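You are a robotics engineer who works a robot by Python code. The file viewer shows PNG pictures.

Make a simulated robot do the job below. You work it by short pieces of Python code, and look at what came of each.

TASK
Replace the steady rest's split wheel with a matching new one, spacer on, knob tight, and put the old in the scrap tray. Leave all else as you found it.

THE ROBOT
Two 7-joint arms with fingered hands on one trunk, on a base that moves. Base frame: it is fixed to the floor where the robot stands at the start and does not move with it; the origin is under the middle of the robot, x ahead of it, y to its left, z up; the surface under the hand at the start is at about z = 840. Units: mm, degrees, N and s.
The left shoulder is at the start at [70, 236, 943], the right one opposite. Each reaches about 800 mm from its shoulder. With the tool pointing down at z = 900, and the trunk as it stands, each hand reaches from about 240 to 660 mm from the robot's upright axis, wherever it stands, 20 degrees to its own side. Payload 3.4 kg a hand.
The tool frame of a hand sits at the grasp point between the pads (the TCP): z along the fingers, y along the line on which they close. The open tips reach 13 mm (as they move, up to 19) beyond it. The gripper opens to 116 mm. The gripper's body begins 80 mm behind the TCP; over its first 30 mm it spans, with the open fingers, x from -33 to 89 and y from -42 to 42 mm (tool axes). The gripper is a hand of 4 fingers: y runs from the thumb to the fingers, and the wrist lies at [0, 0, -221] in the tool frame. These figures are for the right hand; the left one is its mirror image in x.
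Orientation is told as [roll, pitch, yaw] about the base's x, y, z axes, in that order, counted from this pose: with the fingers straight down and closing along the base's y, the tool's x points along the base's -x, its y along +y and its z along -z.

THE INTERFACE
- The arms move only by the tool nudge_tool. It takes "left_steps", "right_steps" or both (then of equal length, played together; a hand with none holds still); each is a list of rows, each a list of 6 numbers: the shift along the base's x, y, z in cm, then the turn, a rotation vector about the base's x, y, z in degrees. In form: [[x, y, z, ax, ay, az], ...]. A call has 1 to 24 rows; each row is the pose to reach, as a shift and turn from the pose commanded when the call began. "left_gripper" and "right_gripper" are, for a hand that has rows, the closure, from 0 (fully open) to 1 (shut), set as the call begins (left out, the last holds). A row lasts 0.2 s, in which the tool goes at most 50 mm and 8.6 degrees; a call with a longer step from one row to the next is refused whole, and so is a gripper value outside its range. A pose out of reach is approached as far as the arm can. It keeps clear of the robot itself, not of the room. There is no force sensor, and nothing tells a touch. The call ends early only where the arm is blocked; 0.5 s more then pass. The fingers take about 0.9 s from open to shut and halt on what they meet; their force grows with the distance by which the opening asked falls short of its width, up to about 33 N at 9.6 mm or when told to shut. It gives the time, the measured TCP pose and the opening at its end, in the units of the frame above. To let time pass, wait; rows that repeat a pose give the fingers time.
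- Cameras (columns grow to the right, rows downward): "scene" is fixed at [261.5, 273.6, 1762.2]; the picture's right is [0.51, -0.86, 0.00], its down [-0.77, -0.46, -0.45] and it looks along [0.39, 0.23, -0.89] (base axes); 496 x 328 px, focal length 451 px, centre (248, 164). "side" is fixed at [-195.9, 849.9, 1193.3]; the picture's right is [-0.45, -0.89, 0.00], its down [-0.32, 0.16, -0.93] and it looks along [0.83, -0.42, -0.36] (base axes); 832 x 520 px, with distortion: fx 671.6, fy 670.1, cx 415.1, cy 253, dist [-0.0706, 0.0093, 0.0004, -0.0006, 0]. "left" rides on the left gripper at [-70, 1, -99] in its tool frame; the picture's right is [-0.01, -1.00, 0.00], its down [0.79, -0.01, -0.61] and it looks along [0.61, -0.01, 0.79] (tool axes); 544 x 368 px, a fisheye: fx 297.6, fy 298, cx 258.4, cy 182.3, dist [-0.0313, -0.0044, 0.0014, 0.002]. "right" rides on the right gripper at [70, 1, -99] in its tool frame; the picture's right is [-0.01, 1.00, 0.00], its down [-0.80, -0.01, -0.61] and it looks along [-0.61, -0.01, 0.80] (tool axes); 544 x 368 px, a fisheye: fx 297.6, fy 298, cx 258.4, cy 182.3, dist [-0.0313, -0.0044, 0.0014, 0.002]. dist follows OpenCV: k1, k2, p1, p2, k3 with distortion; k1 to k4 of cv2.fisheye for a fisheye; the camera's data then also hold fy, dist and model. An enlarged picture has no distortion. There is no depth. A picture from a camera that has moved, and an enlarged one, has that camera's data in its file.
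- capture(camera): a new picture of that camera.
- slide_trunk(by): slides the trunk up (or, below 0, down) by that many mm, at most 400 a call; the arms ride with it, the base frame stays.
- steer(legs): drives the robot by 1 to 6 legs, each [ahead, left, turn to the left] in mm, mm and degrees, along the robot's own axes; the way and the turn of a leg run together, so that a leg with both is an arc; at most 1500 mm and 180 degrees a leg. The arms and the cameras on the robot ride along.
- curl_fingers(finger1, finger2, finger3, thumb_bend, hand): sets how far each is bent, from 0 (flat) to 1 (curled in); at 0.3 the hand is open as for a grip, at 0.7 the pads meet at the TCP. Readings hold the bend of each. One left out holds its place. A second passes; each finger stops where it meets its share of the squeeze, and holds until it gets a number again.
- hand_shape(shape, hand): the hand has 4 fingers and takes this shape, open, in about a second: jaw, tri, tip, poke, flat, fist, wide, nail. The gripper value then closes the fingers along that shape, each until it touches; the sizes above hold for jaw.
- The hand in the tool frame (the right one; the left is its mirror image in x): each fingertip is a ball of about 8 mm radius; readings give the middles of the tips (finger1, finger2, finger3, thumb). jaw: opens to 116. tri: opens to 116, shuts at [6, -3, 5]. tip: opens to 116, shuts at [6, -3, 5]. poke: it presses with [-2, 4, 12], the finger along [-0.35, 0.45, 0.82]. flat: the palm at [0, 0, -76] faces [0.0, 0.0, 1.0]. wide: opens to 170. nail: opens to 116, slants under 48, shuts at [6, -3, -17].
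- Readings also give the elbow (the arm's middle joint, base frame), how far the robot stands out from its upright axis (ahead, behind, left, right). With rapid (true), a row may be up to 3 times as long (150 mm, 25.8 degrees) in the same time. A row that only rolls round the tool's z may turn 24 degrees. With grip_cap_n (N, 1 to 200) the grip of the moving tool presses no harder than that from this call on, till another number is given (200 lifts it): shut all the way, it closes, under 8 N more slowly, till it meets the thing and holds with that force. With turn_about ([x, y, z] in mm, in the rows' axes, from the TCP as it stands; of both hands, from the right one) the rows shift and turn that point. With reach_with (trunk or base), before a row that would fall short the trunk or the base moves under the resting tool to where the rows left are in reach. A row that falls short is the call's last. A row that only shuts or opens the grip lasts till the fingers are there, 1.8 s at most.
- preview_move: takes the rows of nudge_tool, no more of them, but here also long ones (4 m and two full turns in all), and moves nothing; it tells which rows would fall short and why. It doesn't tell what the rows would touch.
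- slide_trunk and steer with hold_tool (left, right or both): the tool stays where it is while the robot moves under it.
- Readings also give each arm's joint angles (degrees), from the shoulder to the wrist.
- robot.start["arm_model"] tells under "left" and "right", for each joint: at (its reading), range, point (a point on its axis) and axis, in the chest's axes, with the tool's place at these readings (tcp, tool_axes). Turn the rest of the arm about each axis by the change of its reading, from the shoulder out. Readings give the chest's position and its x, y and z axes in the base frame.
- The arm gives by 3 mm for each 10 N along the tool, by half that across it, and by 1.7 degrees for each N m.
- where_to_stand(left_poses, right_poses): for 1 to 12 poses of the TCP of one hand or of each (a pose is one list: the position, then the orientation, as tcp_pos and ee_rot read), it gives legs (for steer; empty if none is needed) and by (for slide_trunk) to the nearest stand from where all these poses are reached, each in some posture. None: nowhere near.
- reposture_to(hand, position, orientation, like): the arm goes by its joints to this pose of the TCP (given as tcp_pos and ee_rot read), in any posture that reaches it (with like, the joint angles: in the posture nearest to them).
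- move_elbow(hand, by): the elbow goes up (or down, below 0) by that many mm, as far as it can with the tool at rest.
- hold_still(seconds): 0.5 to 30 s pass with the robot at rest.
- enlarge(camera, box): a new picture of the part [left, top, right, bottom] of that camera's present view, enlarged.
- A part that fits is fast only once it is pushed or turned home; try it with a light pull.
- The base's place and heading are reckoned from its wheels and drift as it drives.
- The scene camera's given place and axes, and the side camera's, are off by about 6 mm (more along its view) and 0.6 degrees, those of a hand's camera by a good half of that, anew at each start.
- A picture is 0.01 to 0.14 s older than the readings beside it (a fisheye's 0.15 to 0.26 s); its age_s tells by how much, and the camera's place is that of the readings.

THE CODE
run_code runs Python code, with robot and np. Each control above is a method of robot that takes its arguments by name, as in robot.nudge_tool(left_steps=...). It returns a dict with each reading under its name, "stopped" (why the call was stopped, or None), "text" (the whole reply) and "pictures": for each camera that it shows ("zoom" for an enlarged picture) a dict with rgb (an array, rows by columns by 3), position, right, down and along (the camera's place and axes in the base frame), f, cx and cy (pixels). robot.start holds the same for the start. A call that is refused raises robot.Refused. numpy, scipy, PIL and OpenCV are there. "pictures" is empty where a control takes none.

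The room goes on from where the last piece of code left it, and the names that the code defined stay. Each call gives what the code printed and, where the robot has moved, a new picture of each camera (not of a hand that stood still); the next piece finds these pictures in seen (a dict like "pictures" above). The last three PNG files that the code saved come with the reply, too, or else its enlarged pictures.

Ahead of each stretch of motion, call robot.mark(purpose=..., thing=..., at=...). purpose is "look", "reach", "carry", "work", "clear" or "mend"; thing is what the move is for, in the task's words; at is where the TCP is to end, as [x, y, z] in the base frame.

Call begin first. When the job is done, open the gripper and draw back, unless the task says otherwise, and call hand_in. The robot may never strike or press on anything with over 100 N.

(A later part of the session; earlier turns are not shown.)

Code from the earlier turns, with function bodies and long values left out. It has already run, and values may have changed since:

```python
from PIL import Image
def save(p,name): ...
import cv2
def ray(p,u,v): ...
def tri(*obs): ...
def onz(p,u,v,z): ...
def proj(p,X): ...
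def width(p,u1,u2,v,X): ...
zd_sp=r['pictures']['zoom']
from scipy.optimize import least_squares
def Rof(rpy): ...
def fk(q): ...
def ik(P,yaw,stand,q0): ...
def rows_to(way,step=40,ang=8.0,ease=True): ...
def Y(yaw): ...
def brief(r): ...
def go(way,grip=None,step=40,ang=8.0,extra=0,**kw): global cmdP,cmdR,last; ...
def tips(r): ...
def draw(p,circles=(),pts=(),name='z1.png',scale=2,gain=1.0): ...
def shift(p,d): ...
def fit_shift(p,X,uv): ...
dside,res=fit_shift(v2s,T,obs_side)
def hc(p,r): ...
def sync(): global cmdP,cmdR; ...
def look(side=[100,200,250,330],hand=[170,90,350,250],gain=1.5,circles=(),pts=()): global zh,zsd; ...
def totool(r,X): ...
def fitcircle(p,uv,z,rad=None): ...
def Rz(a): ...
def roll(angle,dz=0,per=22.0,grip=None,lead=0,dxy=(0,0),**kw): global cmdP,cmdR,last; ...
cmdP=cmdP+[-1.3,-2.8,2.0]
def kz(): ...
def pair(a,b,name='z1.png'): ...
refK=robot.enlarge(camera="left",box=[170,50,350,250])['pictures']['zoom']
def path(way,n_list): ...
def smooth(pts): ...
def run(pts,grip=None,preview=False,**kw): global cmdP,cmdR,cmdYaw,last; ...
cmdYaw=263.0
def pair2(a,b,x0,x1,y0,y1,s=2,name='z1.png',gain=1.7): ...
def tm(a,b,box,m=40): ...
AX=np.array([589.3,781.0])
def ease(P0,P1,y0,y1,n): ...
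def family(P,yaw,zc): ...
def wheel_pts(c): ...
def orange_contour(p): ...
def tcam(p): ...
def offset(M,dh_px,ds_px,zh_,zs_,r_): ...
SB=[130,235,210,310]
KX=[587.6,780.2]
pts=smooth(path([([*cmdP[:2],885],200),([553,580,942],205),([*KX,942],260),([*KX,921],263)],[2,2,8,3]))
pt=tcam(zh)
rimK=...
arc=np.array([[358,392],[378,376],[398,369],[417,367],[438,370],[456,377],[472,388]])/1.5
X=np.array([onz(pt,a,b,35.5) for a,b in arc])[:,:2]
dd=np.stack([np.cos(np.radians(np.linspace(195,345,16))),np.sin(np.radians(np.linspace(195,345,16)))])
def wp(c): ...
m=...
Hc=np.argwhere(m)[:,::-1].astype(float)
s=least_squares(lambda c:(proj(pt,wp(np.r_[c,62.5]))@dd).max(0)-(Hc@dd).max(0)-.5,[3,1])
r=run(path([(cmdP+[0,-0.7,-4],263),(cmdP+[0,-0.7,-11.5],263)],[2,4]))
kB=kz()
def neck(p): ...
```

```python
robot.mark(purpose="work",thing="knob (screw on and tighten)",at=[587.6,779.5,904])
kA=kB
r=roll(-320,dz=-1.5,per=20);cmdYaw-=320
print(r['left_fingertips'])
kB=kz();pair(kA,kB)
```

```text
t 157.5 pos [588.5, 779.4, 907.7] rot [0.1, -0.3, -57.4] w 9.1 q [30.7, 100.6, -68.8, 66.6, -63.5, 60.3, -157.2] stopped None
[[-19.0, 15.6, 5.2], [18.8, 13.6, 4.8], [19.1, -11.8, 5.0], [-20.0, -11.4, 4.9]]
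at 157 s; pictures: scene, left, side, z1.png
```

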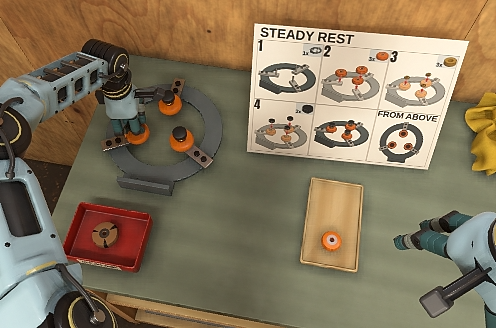

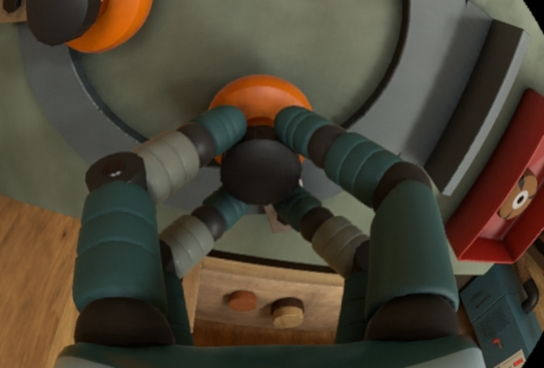

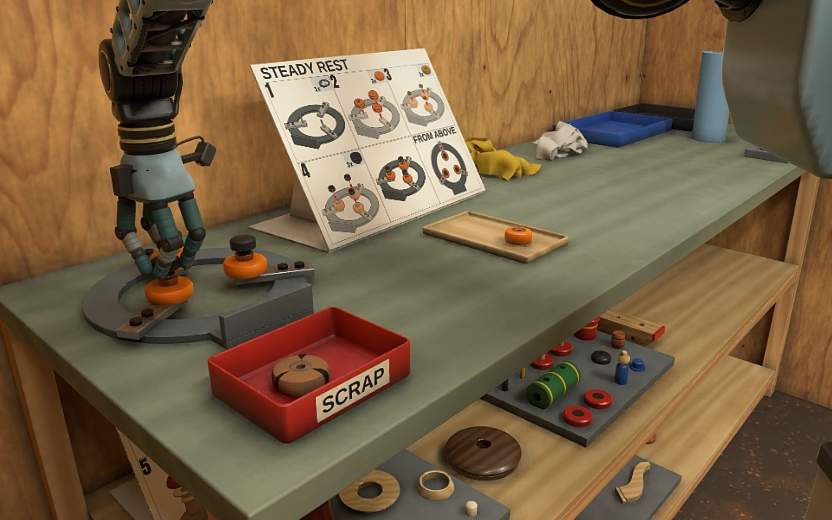

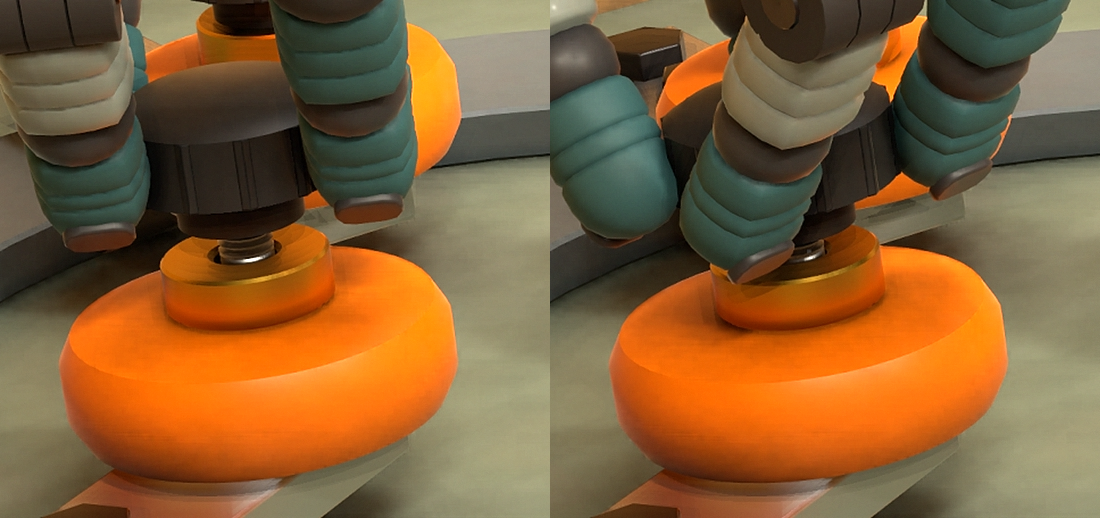

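```python
kPrev=kA
r=roll(320,dz=1.2,per=23,grip=0.68,lead=2);cmdYaw+=320
kA=kz()
r=run([(cmdP,cmdYaw)],grip=0.92)
print(r['left_fingertips'])
r=roll(-320,dz=-1.4,per=22);cmdYaw-=320
print(r['left_fingertips'],cmdP)
kB=kz();pair(kPrev,kA,'z2.png');pair(kA,kB)
```

```text
t 161.9 pos [588.1, 779.9, 907.4] rot [-0.3, -0.2, -97.2] w 37.0 q [14.0, 101.7, -57.2, 65.8, -57.7, 58.2, 161.1] stopped None
t 163.3 pos [589.2, 780.1, 906.5] rot [-0.2, -0.2, -97.4] w 10.4 q [14.0, 101.7, -57.3, 66.0, -57.6, 58.0, 160.9] stopped None
[[-18.6, 9.9, 3.1], [18.6, 10.5, 2.8], [18.3, -8.8, 3.0], [-20.5, -7.1, 2.3]]
t 166.9 pos [589.5, 779.9, 906.6] rot [0.0, -0.3, -57.5] w 9.0 q [30.8, 100.5, -68.8, 66.2, -63.5, 60.5, -157.5] stopped None
[[-19.1, 11.6, 5.6], [19.0, 12.2, 4.6], [18.6, -13.0, 4.7], [-18.9, -11.7, 4.0]] [587.6 779.5 907.8]
at 167 s; pictures: scene, side, z2.png, z1.png
```

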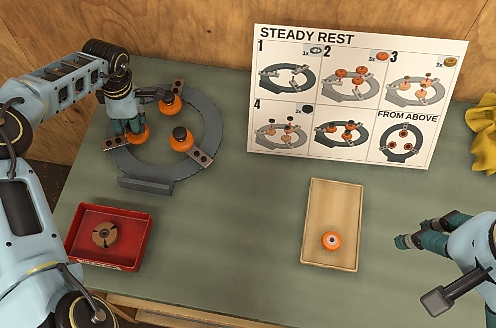

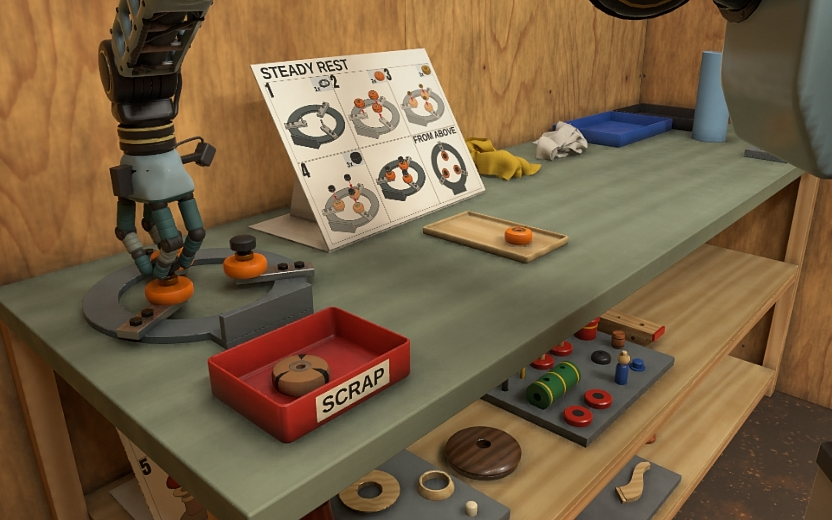

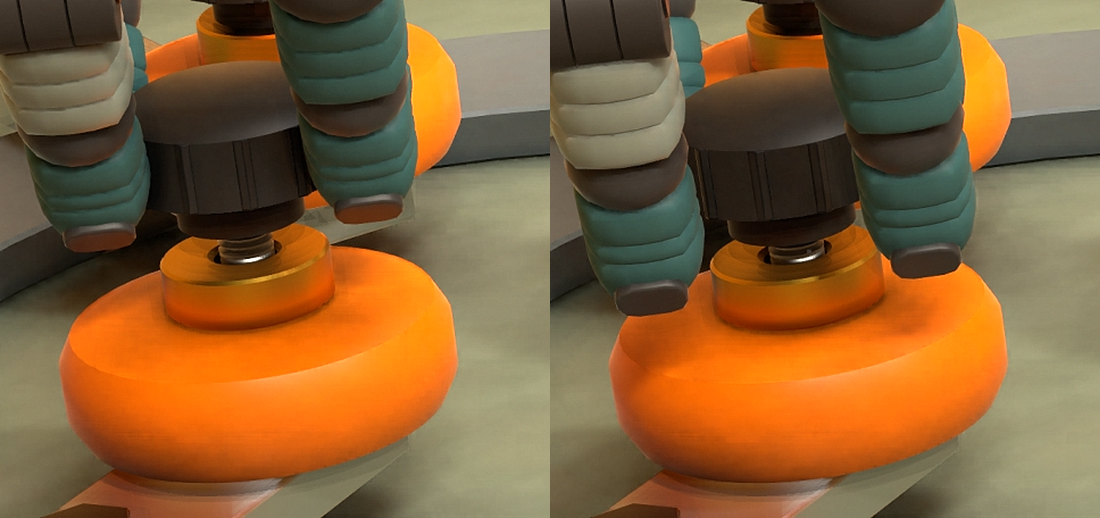

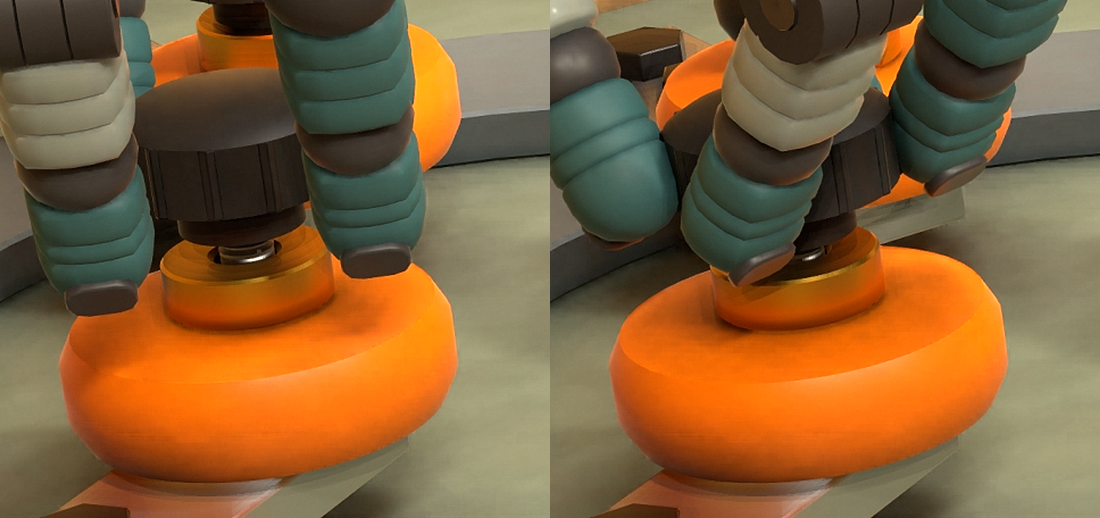

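```python
for k in range(2):
    r=roll(320,dz=0.2,per=23,grip=0.68,lead=2);cmdYaw+=320
    kPrev=kA;kA=kz()
    r=run([(cmdP,cmdYaw)],grip=0.92)
    r=roll(-320,dz=-1.3,per=22);cmdYaw-=320
    print(r['left_fingertips'],cmdP)
    if r['stopped']:break
kB=kz();pair(kPrev,kA,'z2.png');pair(kA,kB)
```

```text
t 171.3 pos [587.5, 778.1, 907.6] rot [-0.5, -0.1, -97.4] w 35.3 q [12.5, 102.0, -56.0, 66.1, -57.5, 58.3, 161.3] stopped None
t 172.7 pos [588.9, 779.5, 907.3] rot [-0.4, 0.0, -97.5] w 11.2 q [12.5, 102.0, -56.0, 66.2, -57.6, 58.1, 161.2] stopped None
t 176.3 pos [589.3, 779.2, 904.5] rot [0.1, -0.4, -57.7] w 11.3 q [31.7, 100.3, -69.8, 66.4, -63.8, 60.0, -157.4] stopped None
[[-18.8, 10.2, 2.4], [19.6, 12.6, 3.9], [19.3, -11.9, 2.4], [-18.8, -7.0, 2.2]] [587.6 779.5 906.7]
t 180.9 pos [588.9, 780.5, 904.9] rot [-0.5, -0.2, -97.2] w 38.5 q [14.2, 101.4, -57.2, 65.7, -58.1, 58.5, 161.3] stopped None
t 182.3 pos [588.7, 779.7, 903.4] rot [-0.4, -0.2, -97.4] w 12.3 q [14.2, 101.4, -57.2, 65.7, -58.2, 58.3, 161.2] stopped None
t 186.0 pos [588.1, 779.8, 905.9] rot [0.1, -0.2, -57.5] w 9.7 q [32.3, 100.3, -70.1, 66.5, -64.2, 60.4, -157.0] stopped None
[[-19.0, 13.1, 4.1], [18.9, 11.6, 4.2], [18.4, -10.0, 2.8], [-19.1, -9.1, 2.8]] [587.6 779.5 905.6]
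at 186 s; pictures: scene, side, z2.png, z1.png
```

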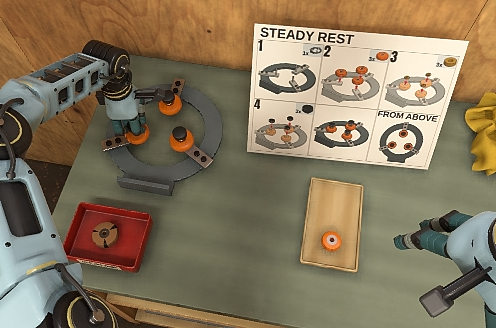

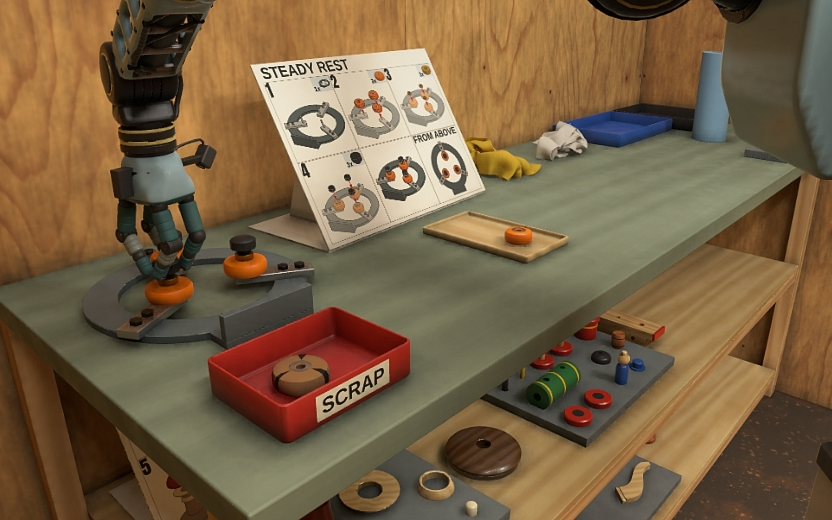

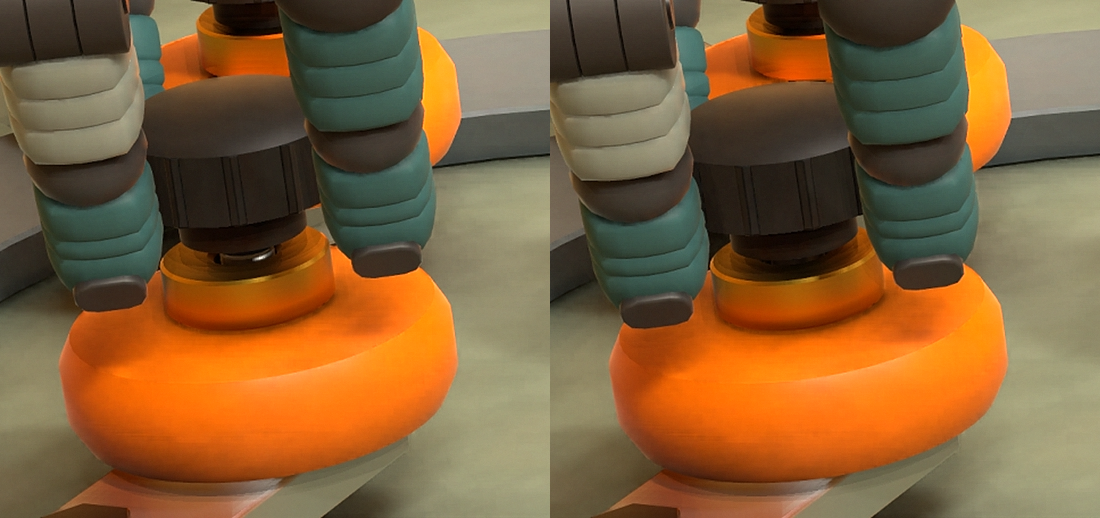

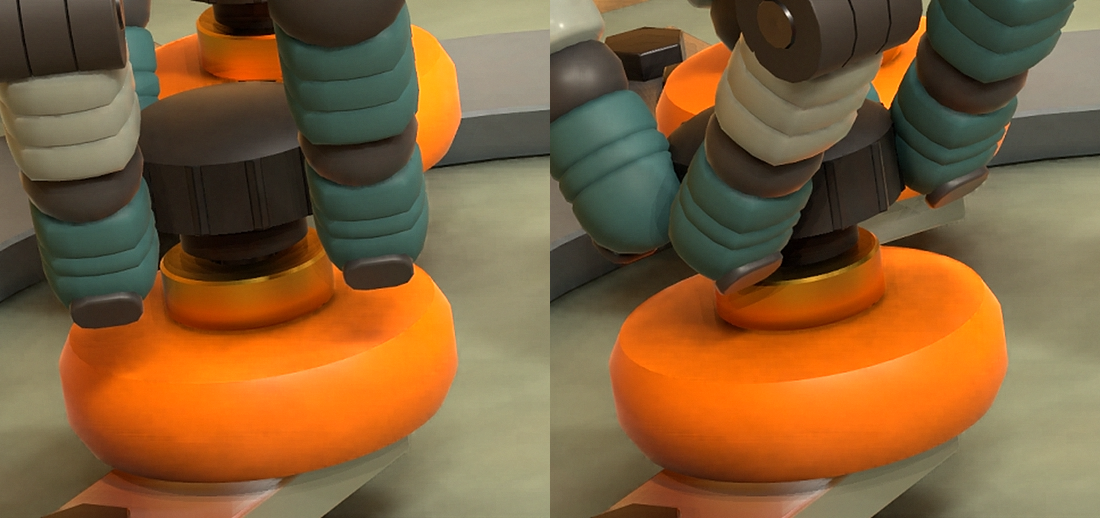

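```python
r=roll(270,dz=0.0,per=23,grip=0.68,lead=2);cmdYaw+=270
kA=kz()
r=run([(cmdP,cmdYaw)],grip=0.92)
RB=[215,110,315,210]
def ribs(): return robot.enlarge(camera="left",box=RB)['pictures']['zoom']
def strip(ps,name='z1.png',gain=2.2): Image.fromarray(np.clip(np.hstack([p['rgb'] for p in ps])*gain,0,255).astype(np.uint8)).save(name)
g0=ribs()
r=roll(-100,dz=-0.5,per=14);cmdYaw-=100
print(r['left_fingertips'])
g1=ribs();strip([g0,g1]);kB=kz();pair(kA,kB,'z2.png')
```

```text
t 190.0 pos [587.7, 779.6, 905.2] rot [-0.2, -0.3, -147.1] w 37.2 q [16.0, 101.3, -58.7, 66.0, -58.8, 58.3, 111.7] stopped None
t 191.4 pos [588.4, 780.4, 904.3] rot [-0.1, -0.2, -147.4] w 11.1 q [16.0, 101.3, -58.7, 66.2, -58.8, 57.9, 111.6] stopped None
t 193.6 pos [587.1, 778.9, 905.1] rot [0.0, -0.1, 112.5] w 9.0 q [20.6, 100.7, -61.6, 65.9, -60.7, 58.9, 12.0] stopped None
[[-19.4, 12.0, 4.4], [19.0, 10.2, 5.4], [18.5, -13.3, 5.3], [-18.7, -10.8, 5.0]]
at 194 s; pictures: scene, left, side, z1.png, z2.png
```

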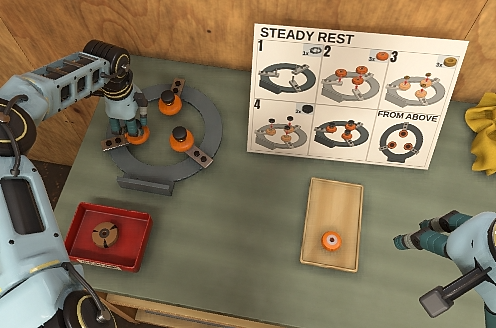

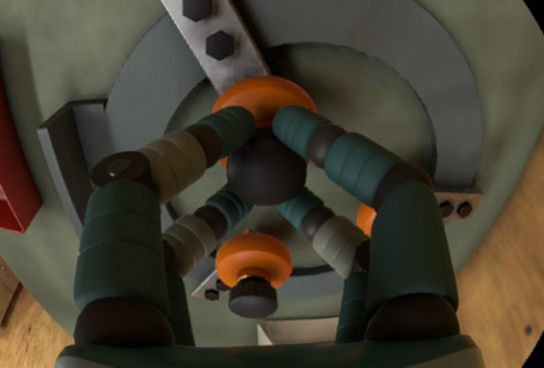

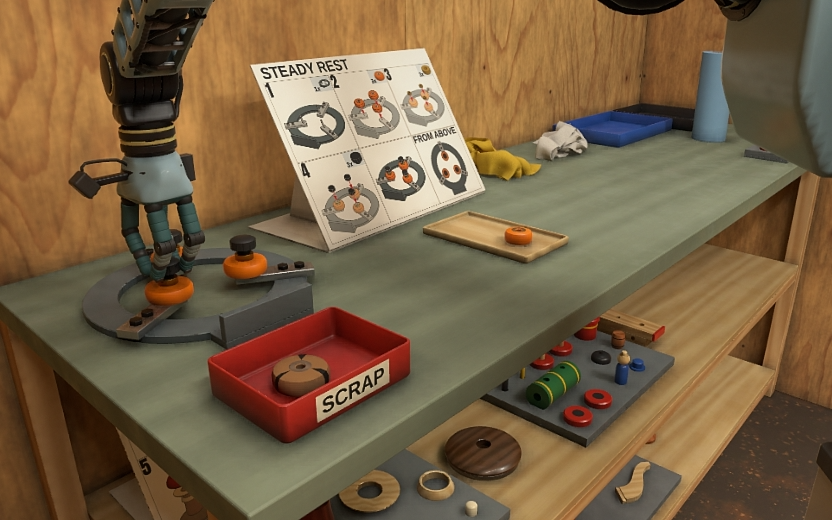

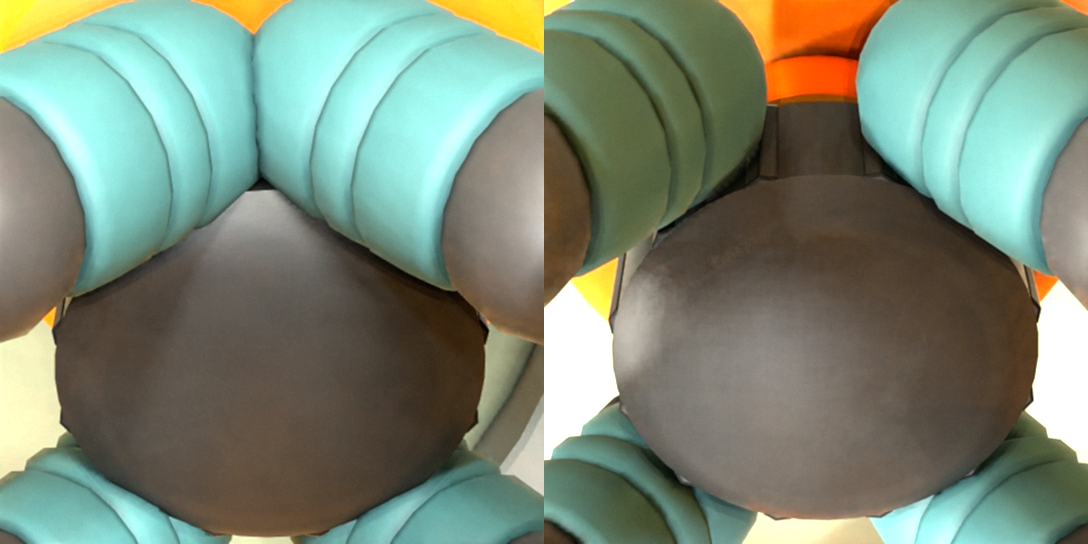

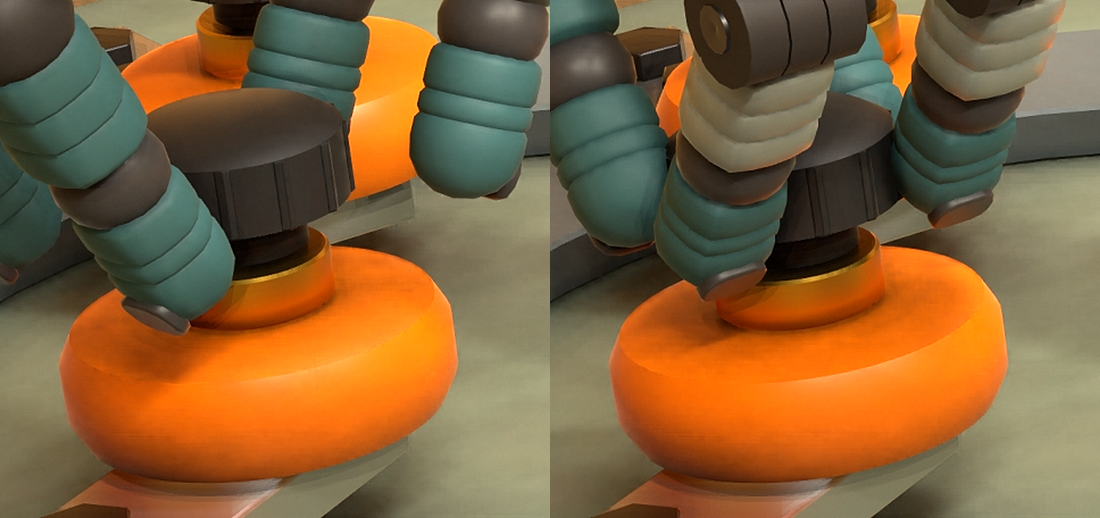

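```python
kA=kB
r=roll(-20,dz=-0.1,per=7);cmdYaw-=20;print(r['left_fingertips'])
g2=ribs()
r=roll(-20,dz=0,per=7);cmdYaw-=20;print(r['left_fingertips'])
g3=ribs();strip([g1,g2,g3]);kB=kz();pair(kA,kB,'z2.png')
```

```text
t 194.7 pos [587.1, 779.1, 905.2] rot [0.2, -0.2, 92.6] w 7.5 q [26.1, 100.2, -65.3, 66.1, -63.1, 59.9, -6.9] stopped None
[[-19.4, 12.0, 4.4], [19.0, 12.4, 4.6], [18.5, -13.3, 5.3], [-18.9, -11.3, 5.6]]
t 195.7 pos [587.3, 779.4, 904.9] rot [0.2, -0.2, 72.5] w 7.5 q [26.7, 100.2, -65.8, 66.0, -63.0, 59.9, -27.2] stopped None
[[-19.4, 12.0, 4.4], [19.0, 12.4, 4.6], [18.5, -13.3, 5.3], [-18.9, -11.3, 5.6]]
at 196 s; pictures: scene, left, side, z1.png, z2.png
```

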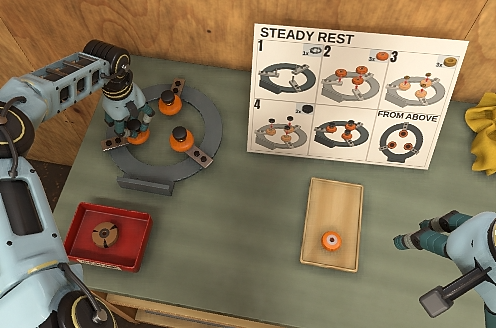

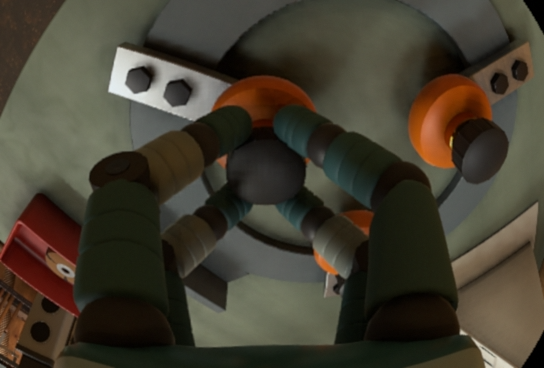

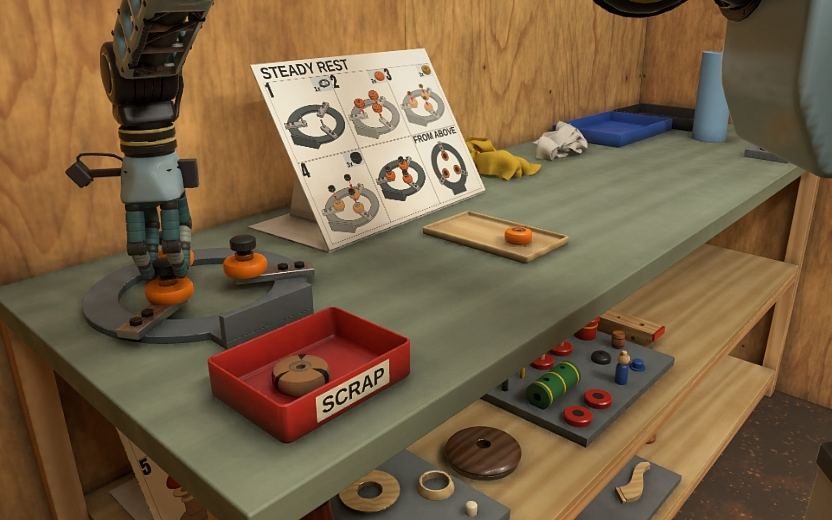

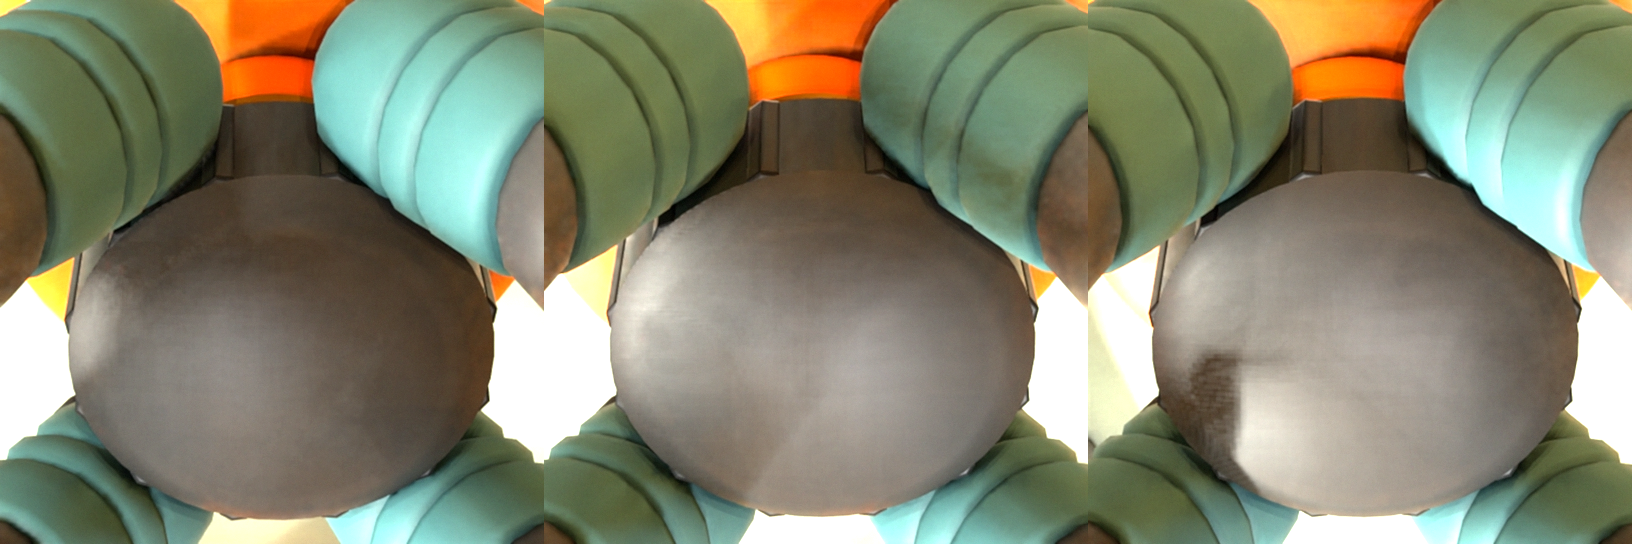

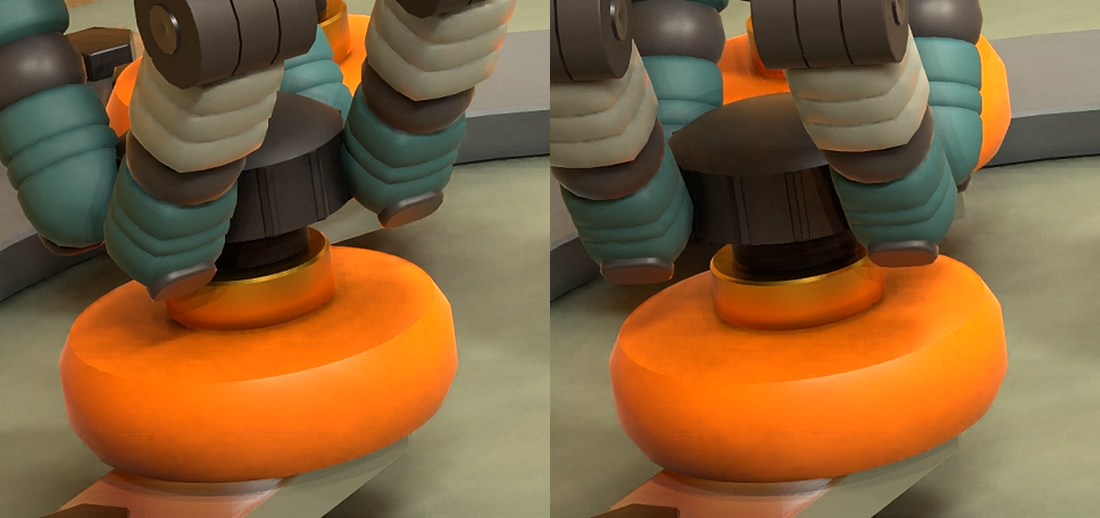

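```python
kA=kB
r=roll(-20,dz=0,per=7);cmdYaw-=20;print(r['left_fingertips'])
g4=ribs()
r=roll(-20,dz=0,per=7);cmdYaw-=20;print(r['left_fingertips'])
g5=ribs();strip([g3,g4,g5]);kB=kz();pair(kA,kB,'z2.png')
```

```text
t 196.8 pos [588.5, 780.7, 905.4] rot [-0.1, -0.2, 52.9] w 7.0 q [27.2, 100.7, -66.5, 66.8, -63.0, 59.3, -46.8] stopped None
[[-19.0, 12.9, 4.8], [18.9, 11.0, 5.0], [18.0, -13.9, 5.1], [-18.9, -10.3, 4.2]]
t 197.9 pos [589.0, 780.8, 905.2] rot [0.2, -0.4, 33.1] w 6.8 q [27.8, 100.7, -67.0, 66.8, -63.3, 59.3, -66.4] stopped None
[[-19.0, 12.9, 4.8], [18.7, 10.7, 4.4], [18.0, -13.9, 5.1], [-18.8, -8.6, 3.7]]
at 198 s; pictures: scene, left, side, z1.png, z2.png
```

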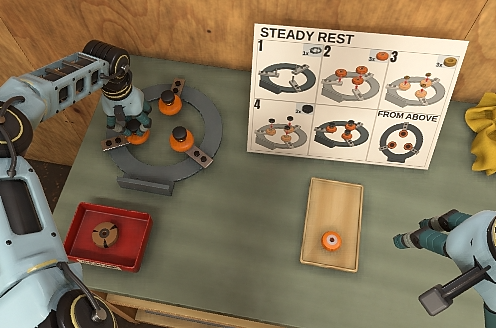

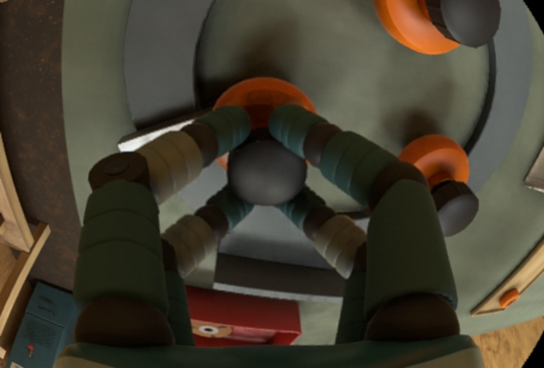

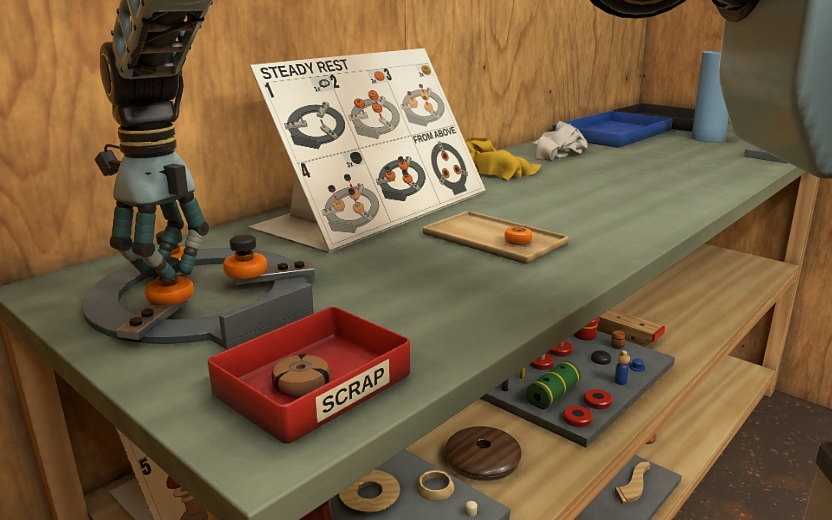

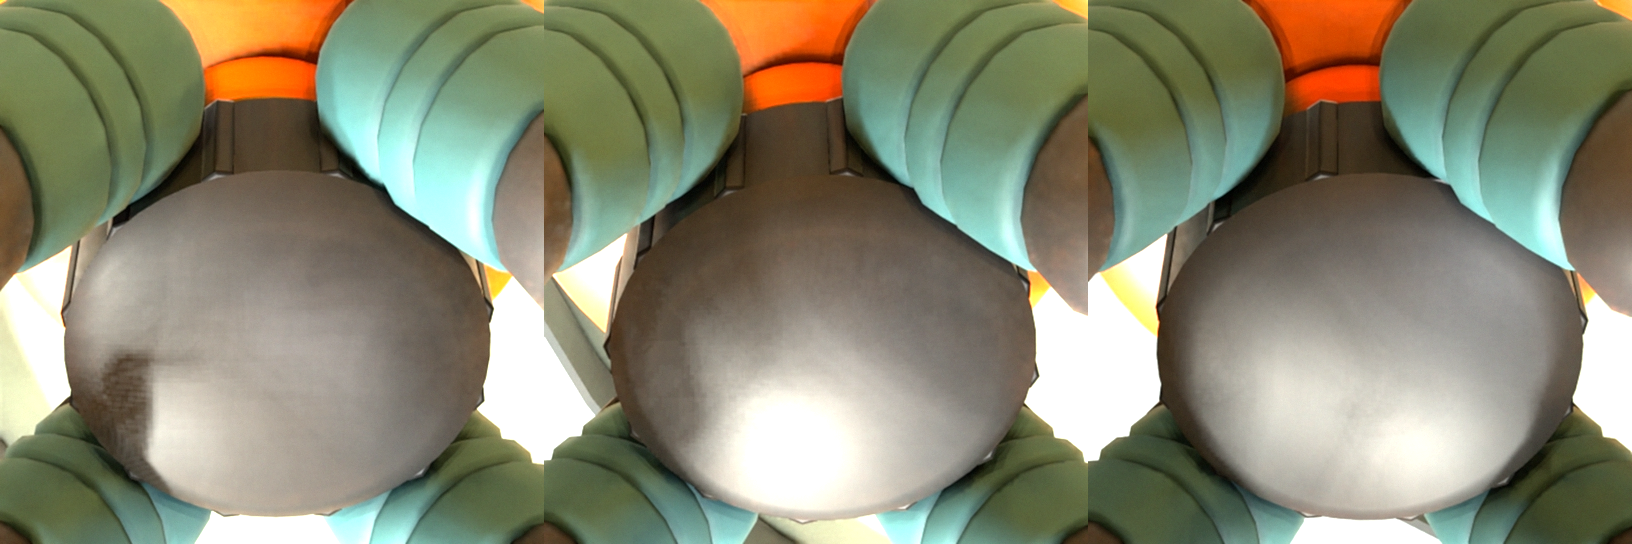

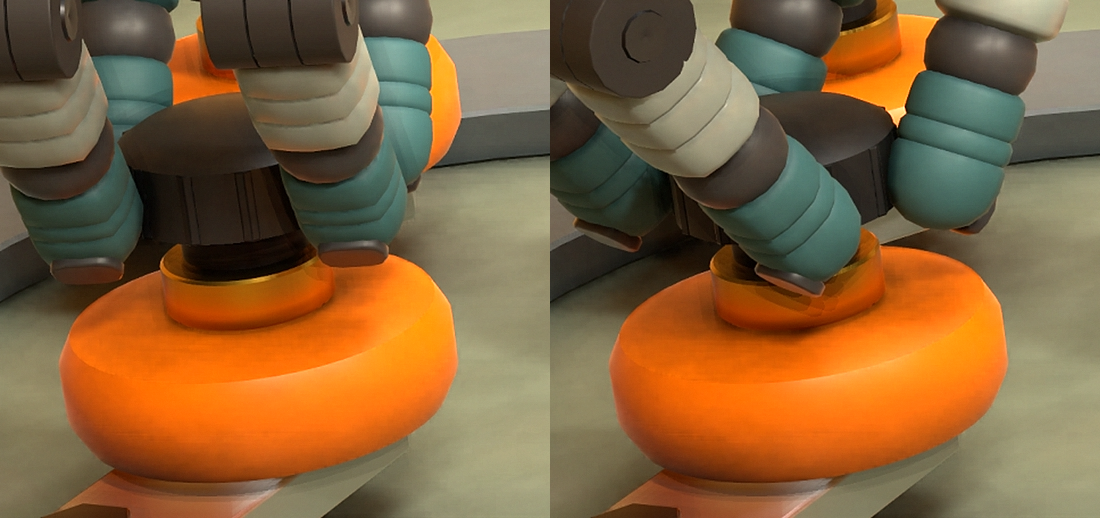

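```python
r=run([(cmdP,cmdYaw)],grip=1.0)
print(r['left_fingertips'])
g6=ribs()
r=roll(-24,dz=0,per=6);cmdYaw-=24;print(r['left_fingertips'])
g7=ribs();strip([g5,g6,g7]);kB=kz();pair(kA,kB,'z2.png')
```

```text
t 198.9 pos [585.9, 782.7, 902.1] rot [0.0, 0.0, 32.4] w 4.8 q [27.8, 100.7, -67.4, 66.8, -63.0, 59.1, -67.3] stopped None
[[-18.1, 7.3, 2.7], [19.2, 2.9, 1.2], [19.3, -3.7, 0.8], [-21.3, 0.7, -1.7]]
t 200.2 pos [587.8, 784.5, 903.3] rot [0.1, 0.1, 9.2] w 0.0 q [28.5, 100.5, -67.6, 66.3, -63.4, 59.8, -90.7] stopped None
[[-18.9, 9.7, 4.0], [19.2, 3.2, 4.1], [18.6, -3.0, 1.8], [-21.7, 5.3, -1.7]]
at 200 s; pictures: scene, left, side, z1.png, z2.png
```

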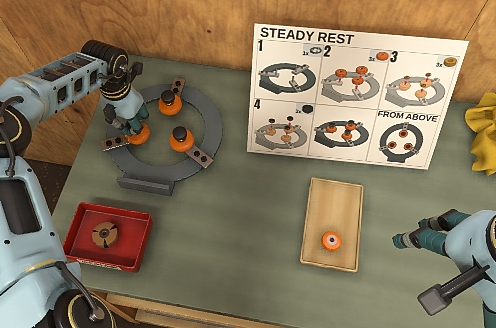

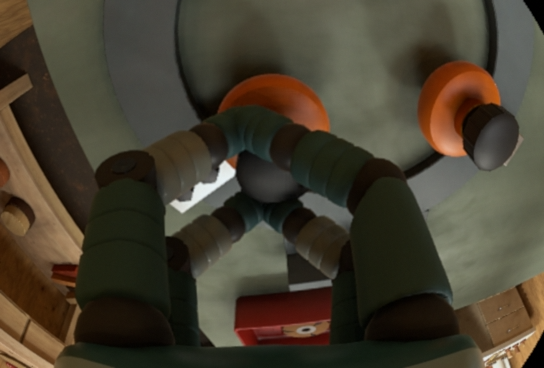

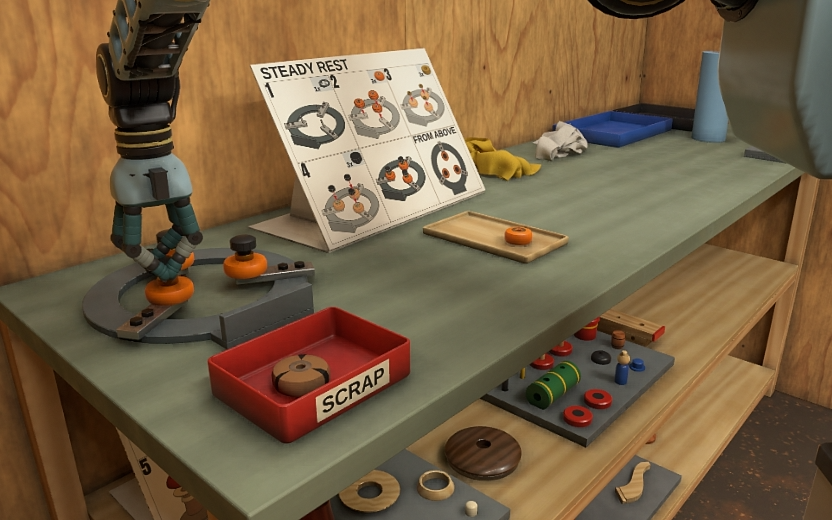

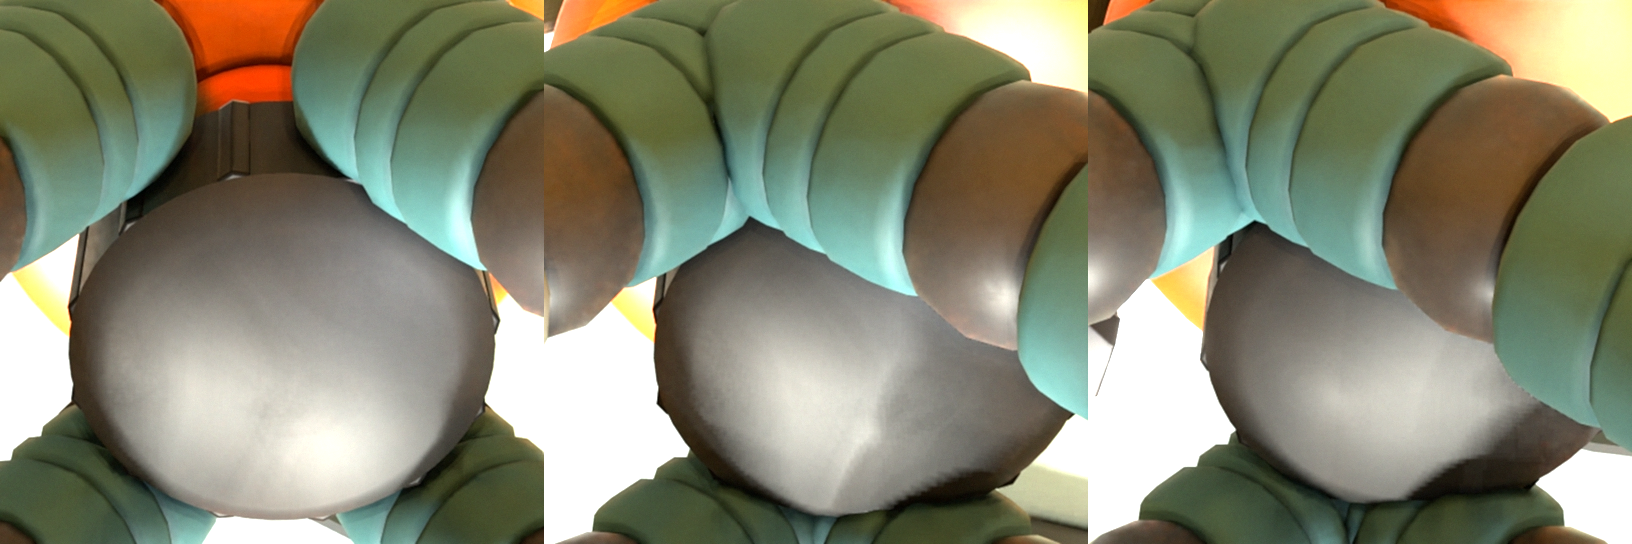

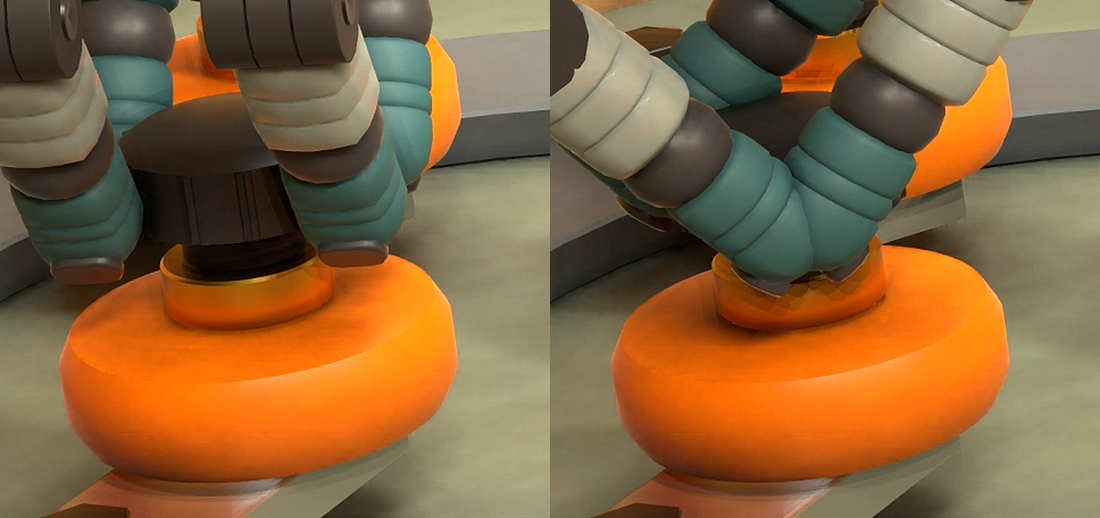

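```python
r=run([(cmdP,cmdYaw)],grip=0.66,)
r=robot.hold_still(seconds=0.5);last=r;brief(r)
g8=ribs();strip([g5,g8],gain=2.6)
kE=robot.enlarge(camera="side",box=[130,245,210,315])['pictures']['zoom']
Image.fromarray(np.clip(np.hstack([zd_sp['rgb'][:,180:680],kE['rgb'][:,180:680]])*1.8,0,255).astype(np.uint8)).save('z2.png')
```

```text
t 201.8 pos [585.1, 777.6, 904.8] rot [-0.1, -0.1, 8.3] w 34.6 q [28.6, 100.7, -67.7, 66.9, -63.1, 59.6, -91.2] stopped None
t 202.3 pos [587.1, 777.1, 905.5] rot [-0.5, 0.1, 8.1] w 30.5 q [28.7, 100.2, -67.6, 66.2, -62.7, 60.1, -92.0] stopped None
at 202 s; pictures: scene, left, side, z1.png, z2.png
```

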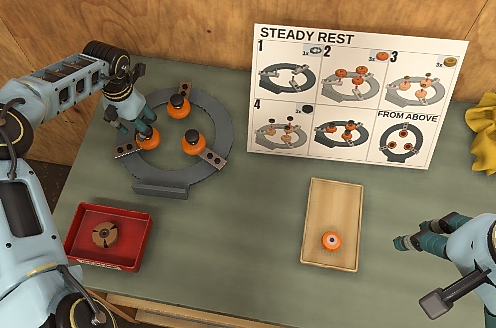

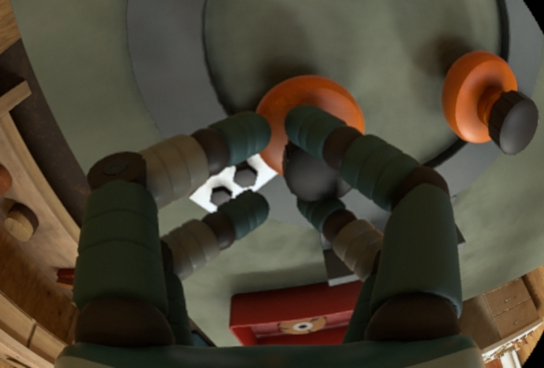

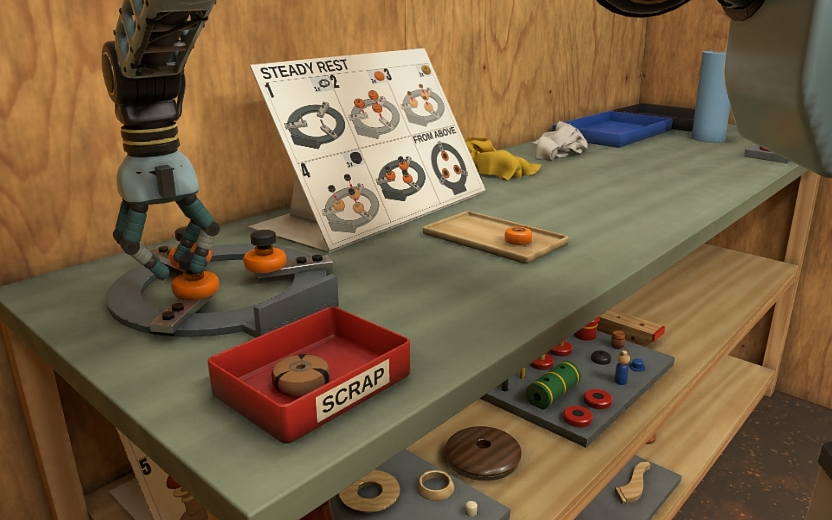

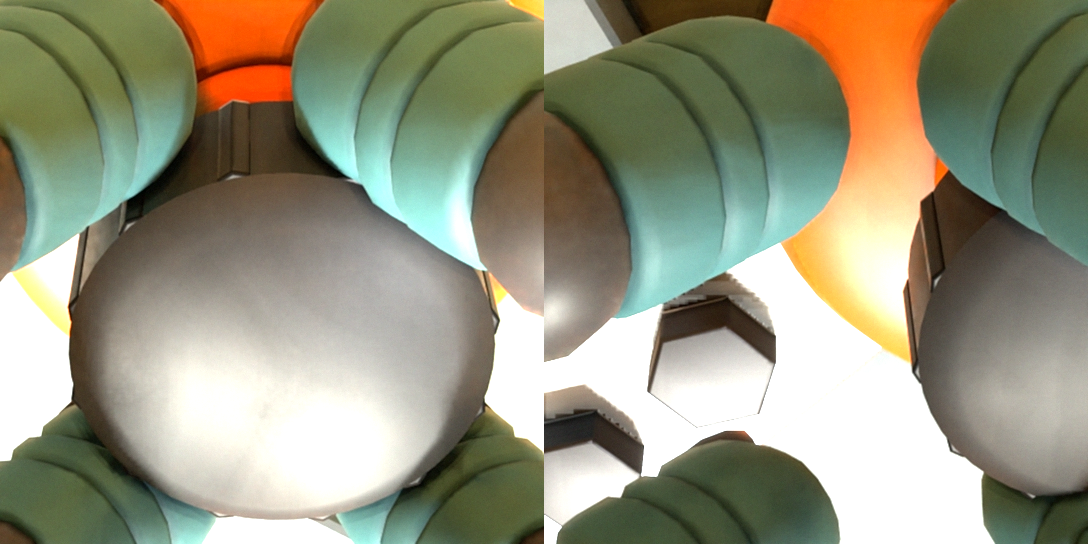

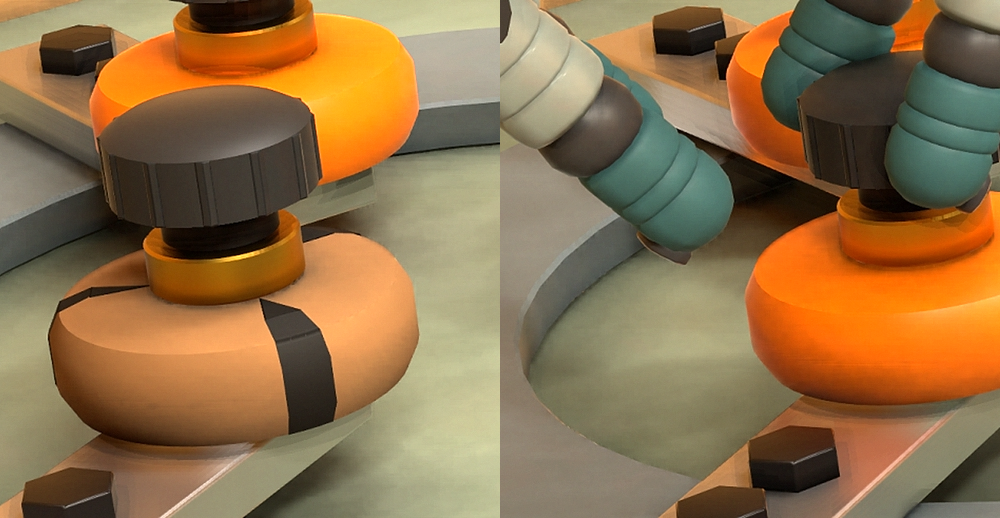

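```python
print(last['left_fingertips'],last['left_bend'],cmdP,cmdYaw)
look(side=[130,215,260,330],hand=[190,60,400,260],pts=tips(last))
zs2=robot.enlarge(camera="scene",box=[95,70,245,205])['pictures']['zoom'];draw(zs2,name='z3.png',scale=2,gain=1.2)
zd2=robot.enlarge(camera="side",box=[90,205,350,350])['pictures']['zoom']
```

```text
[[-18.7, 16.4, 2.0], [18.7, 15.1, 2.0], [19.1, -26.6, 4.6], [-21.4, -19.0, 2.4]] [0.65, 0.66, 0.57, 0.6] [587.6 779.5 905. ] 9.0
at 202 s; pictures: z1.png, z2.png, z3.png
```

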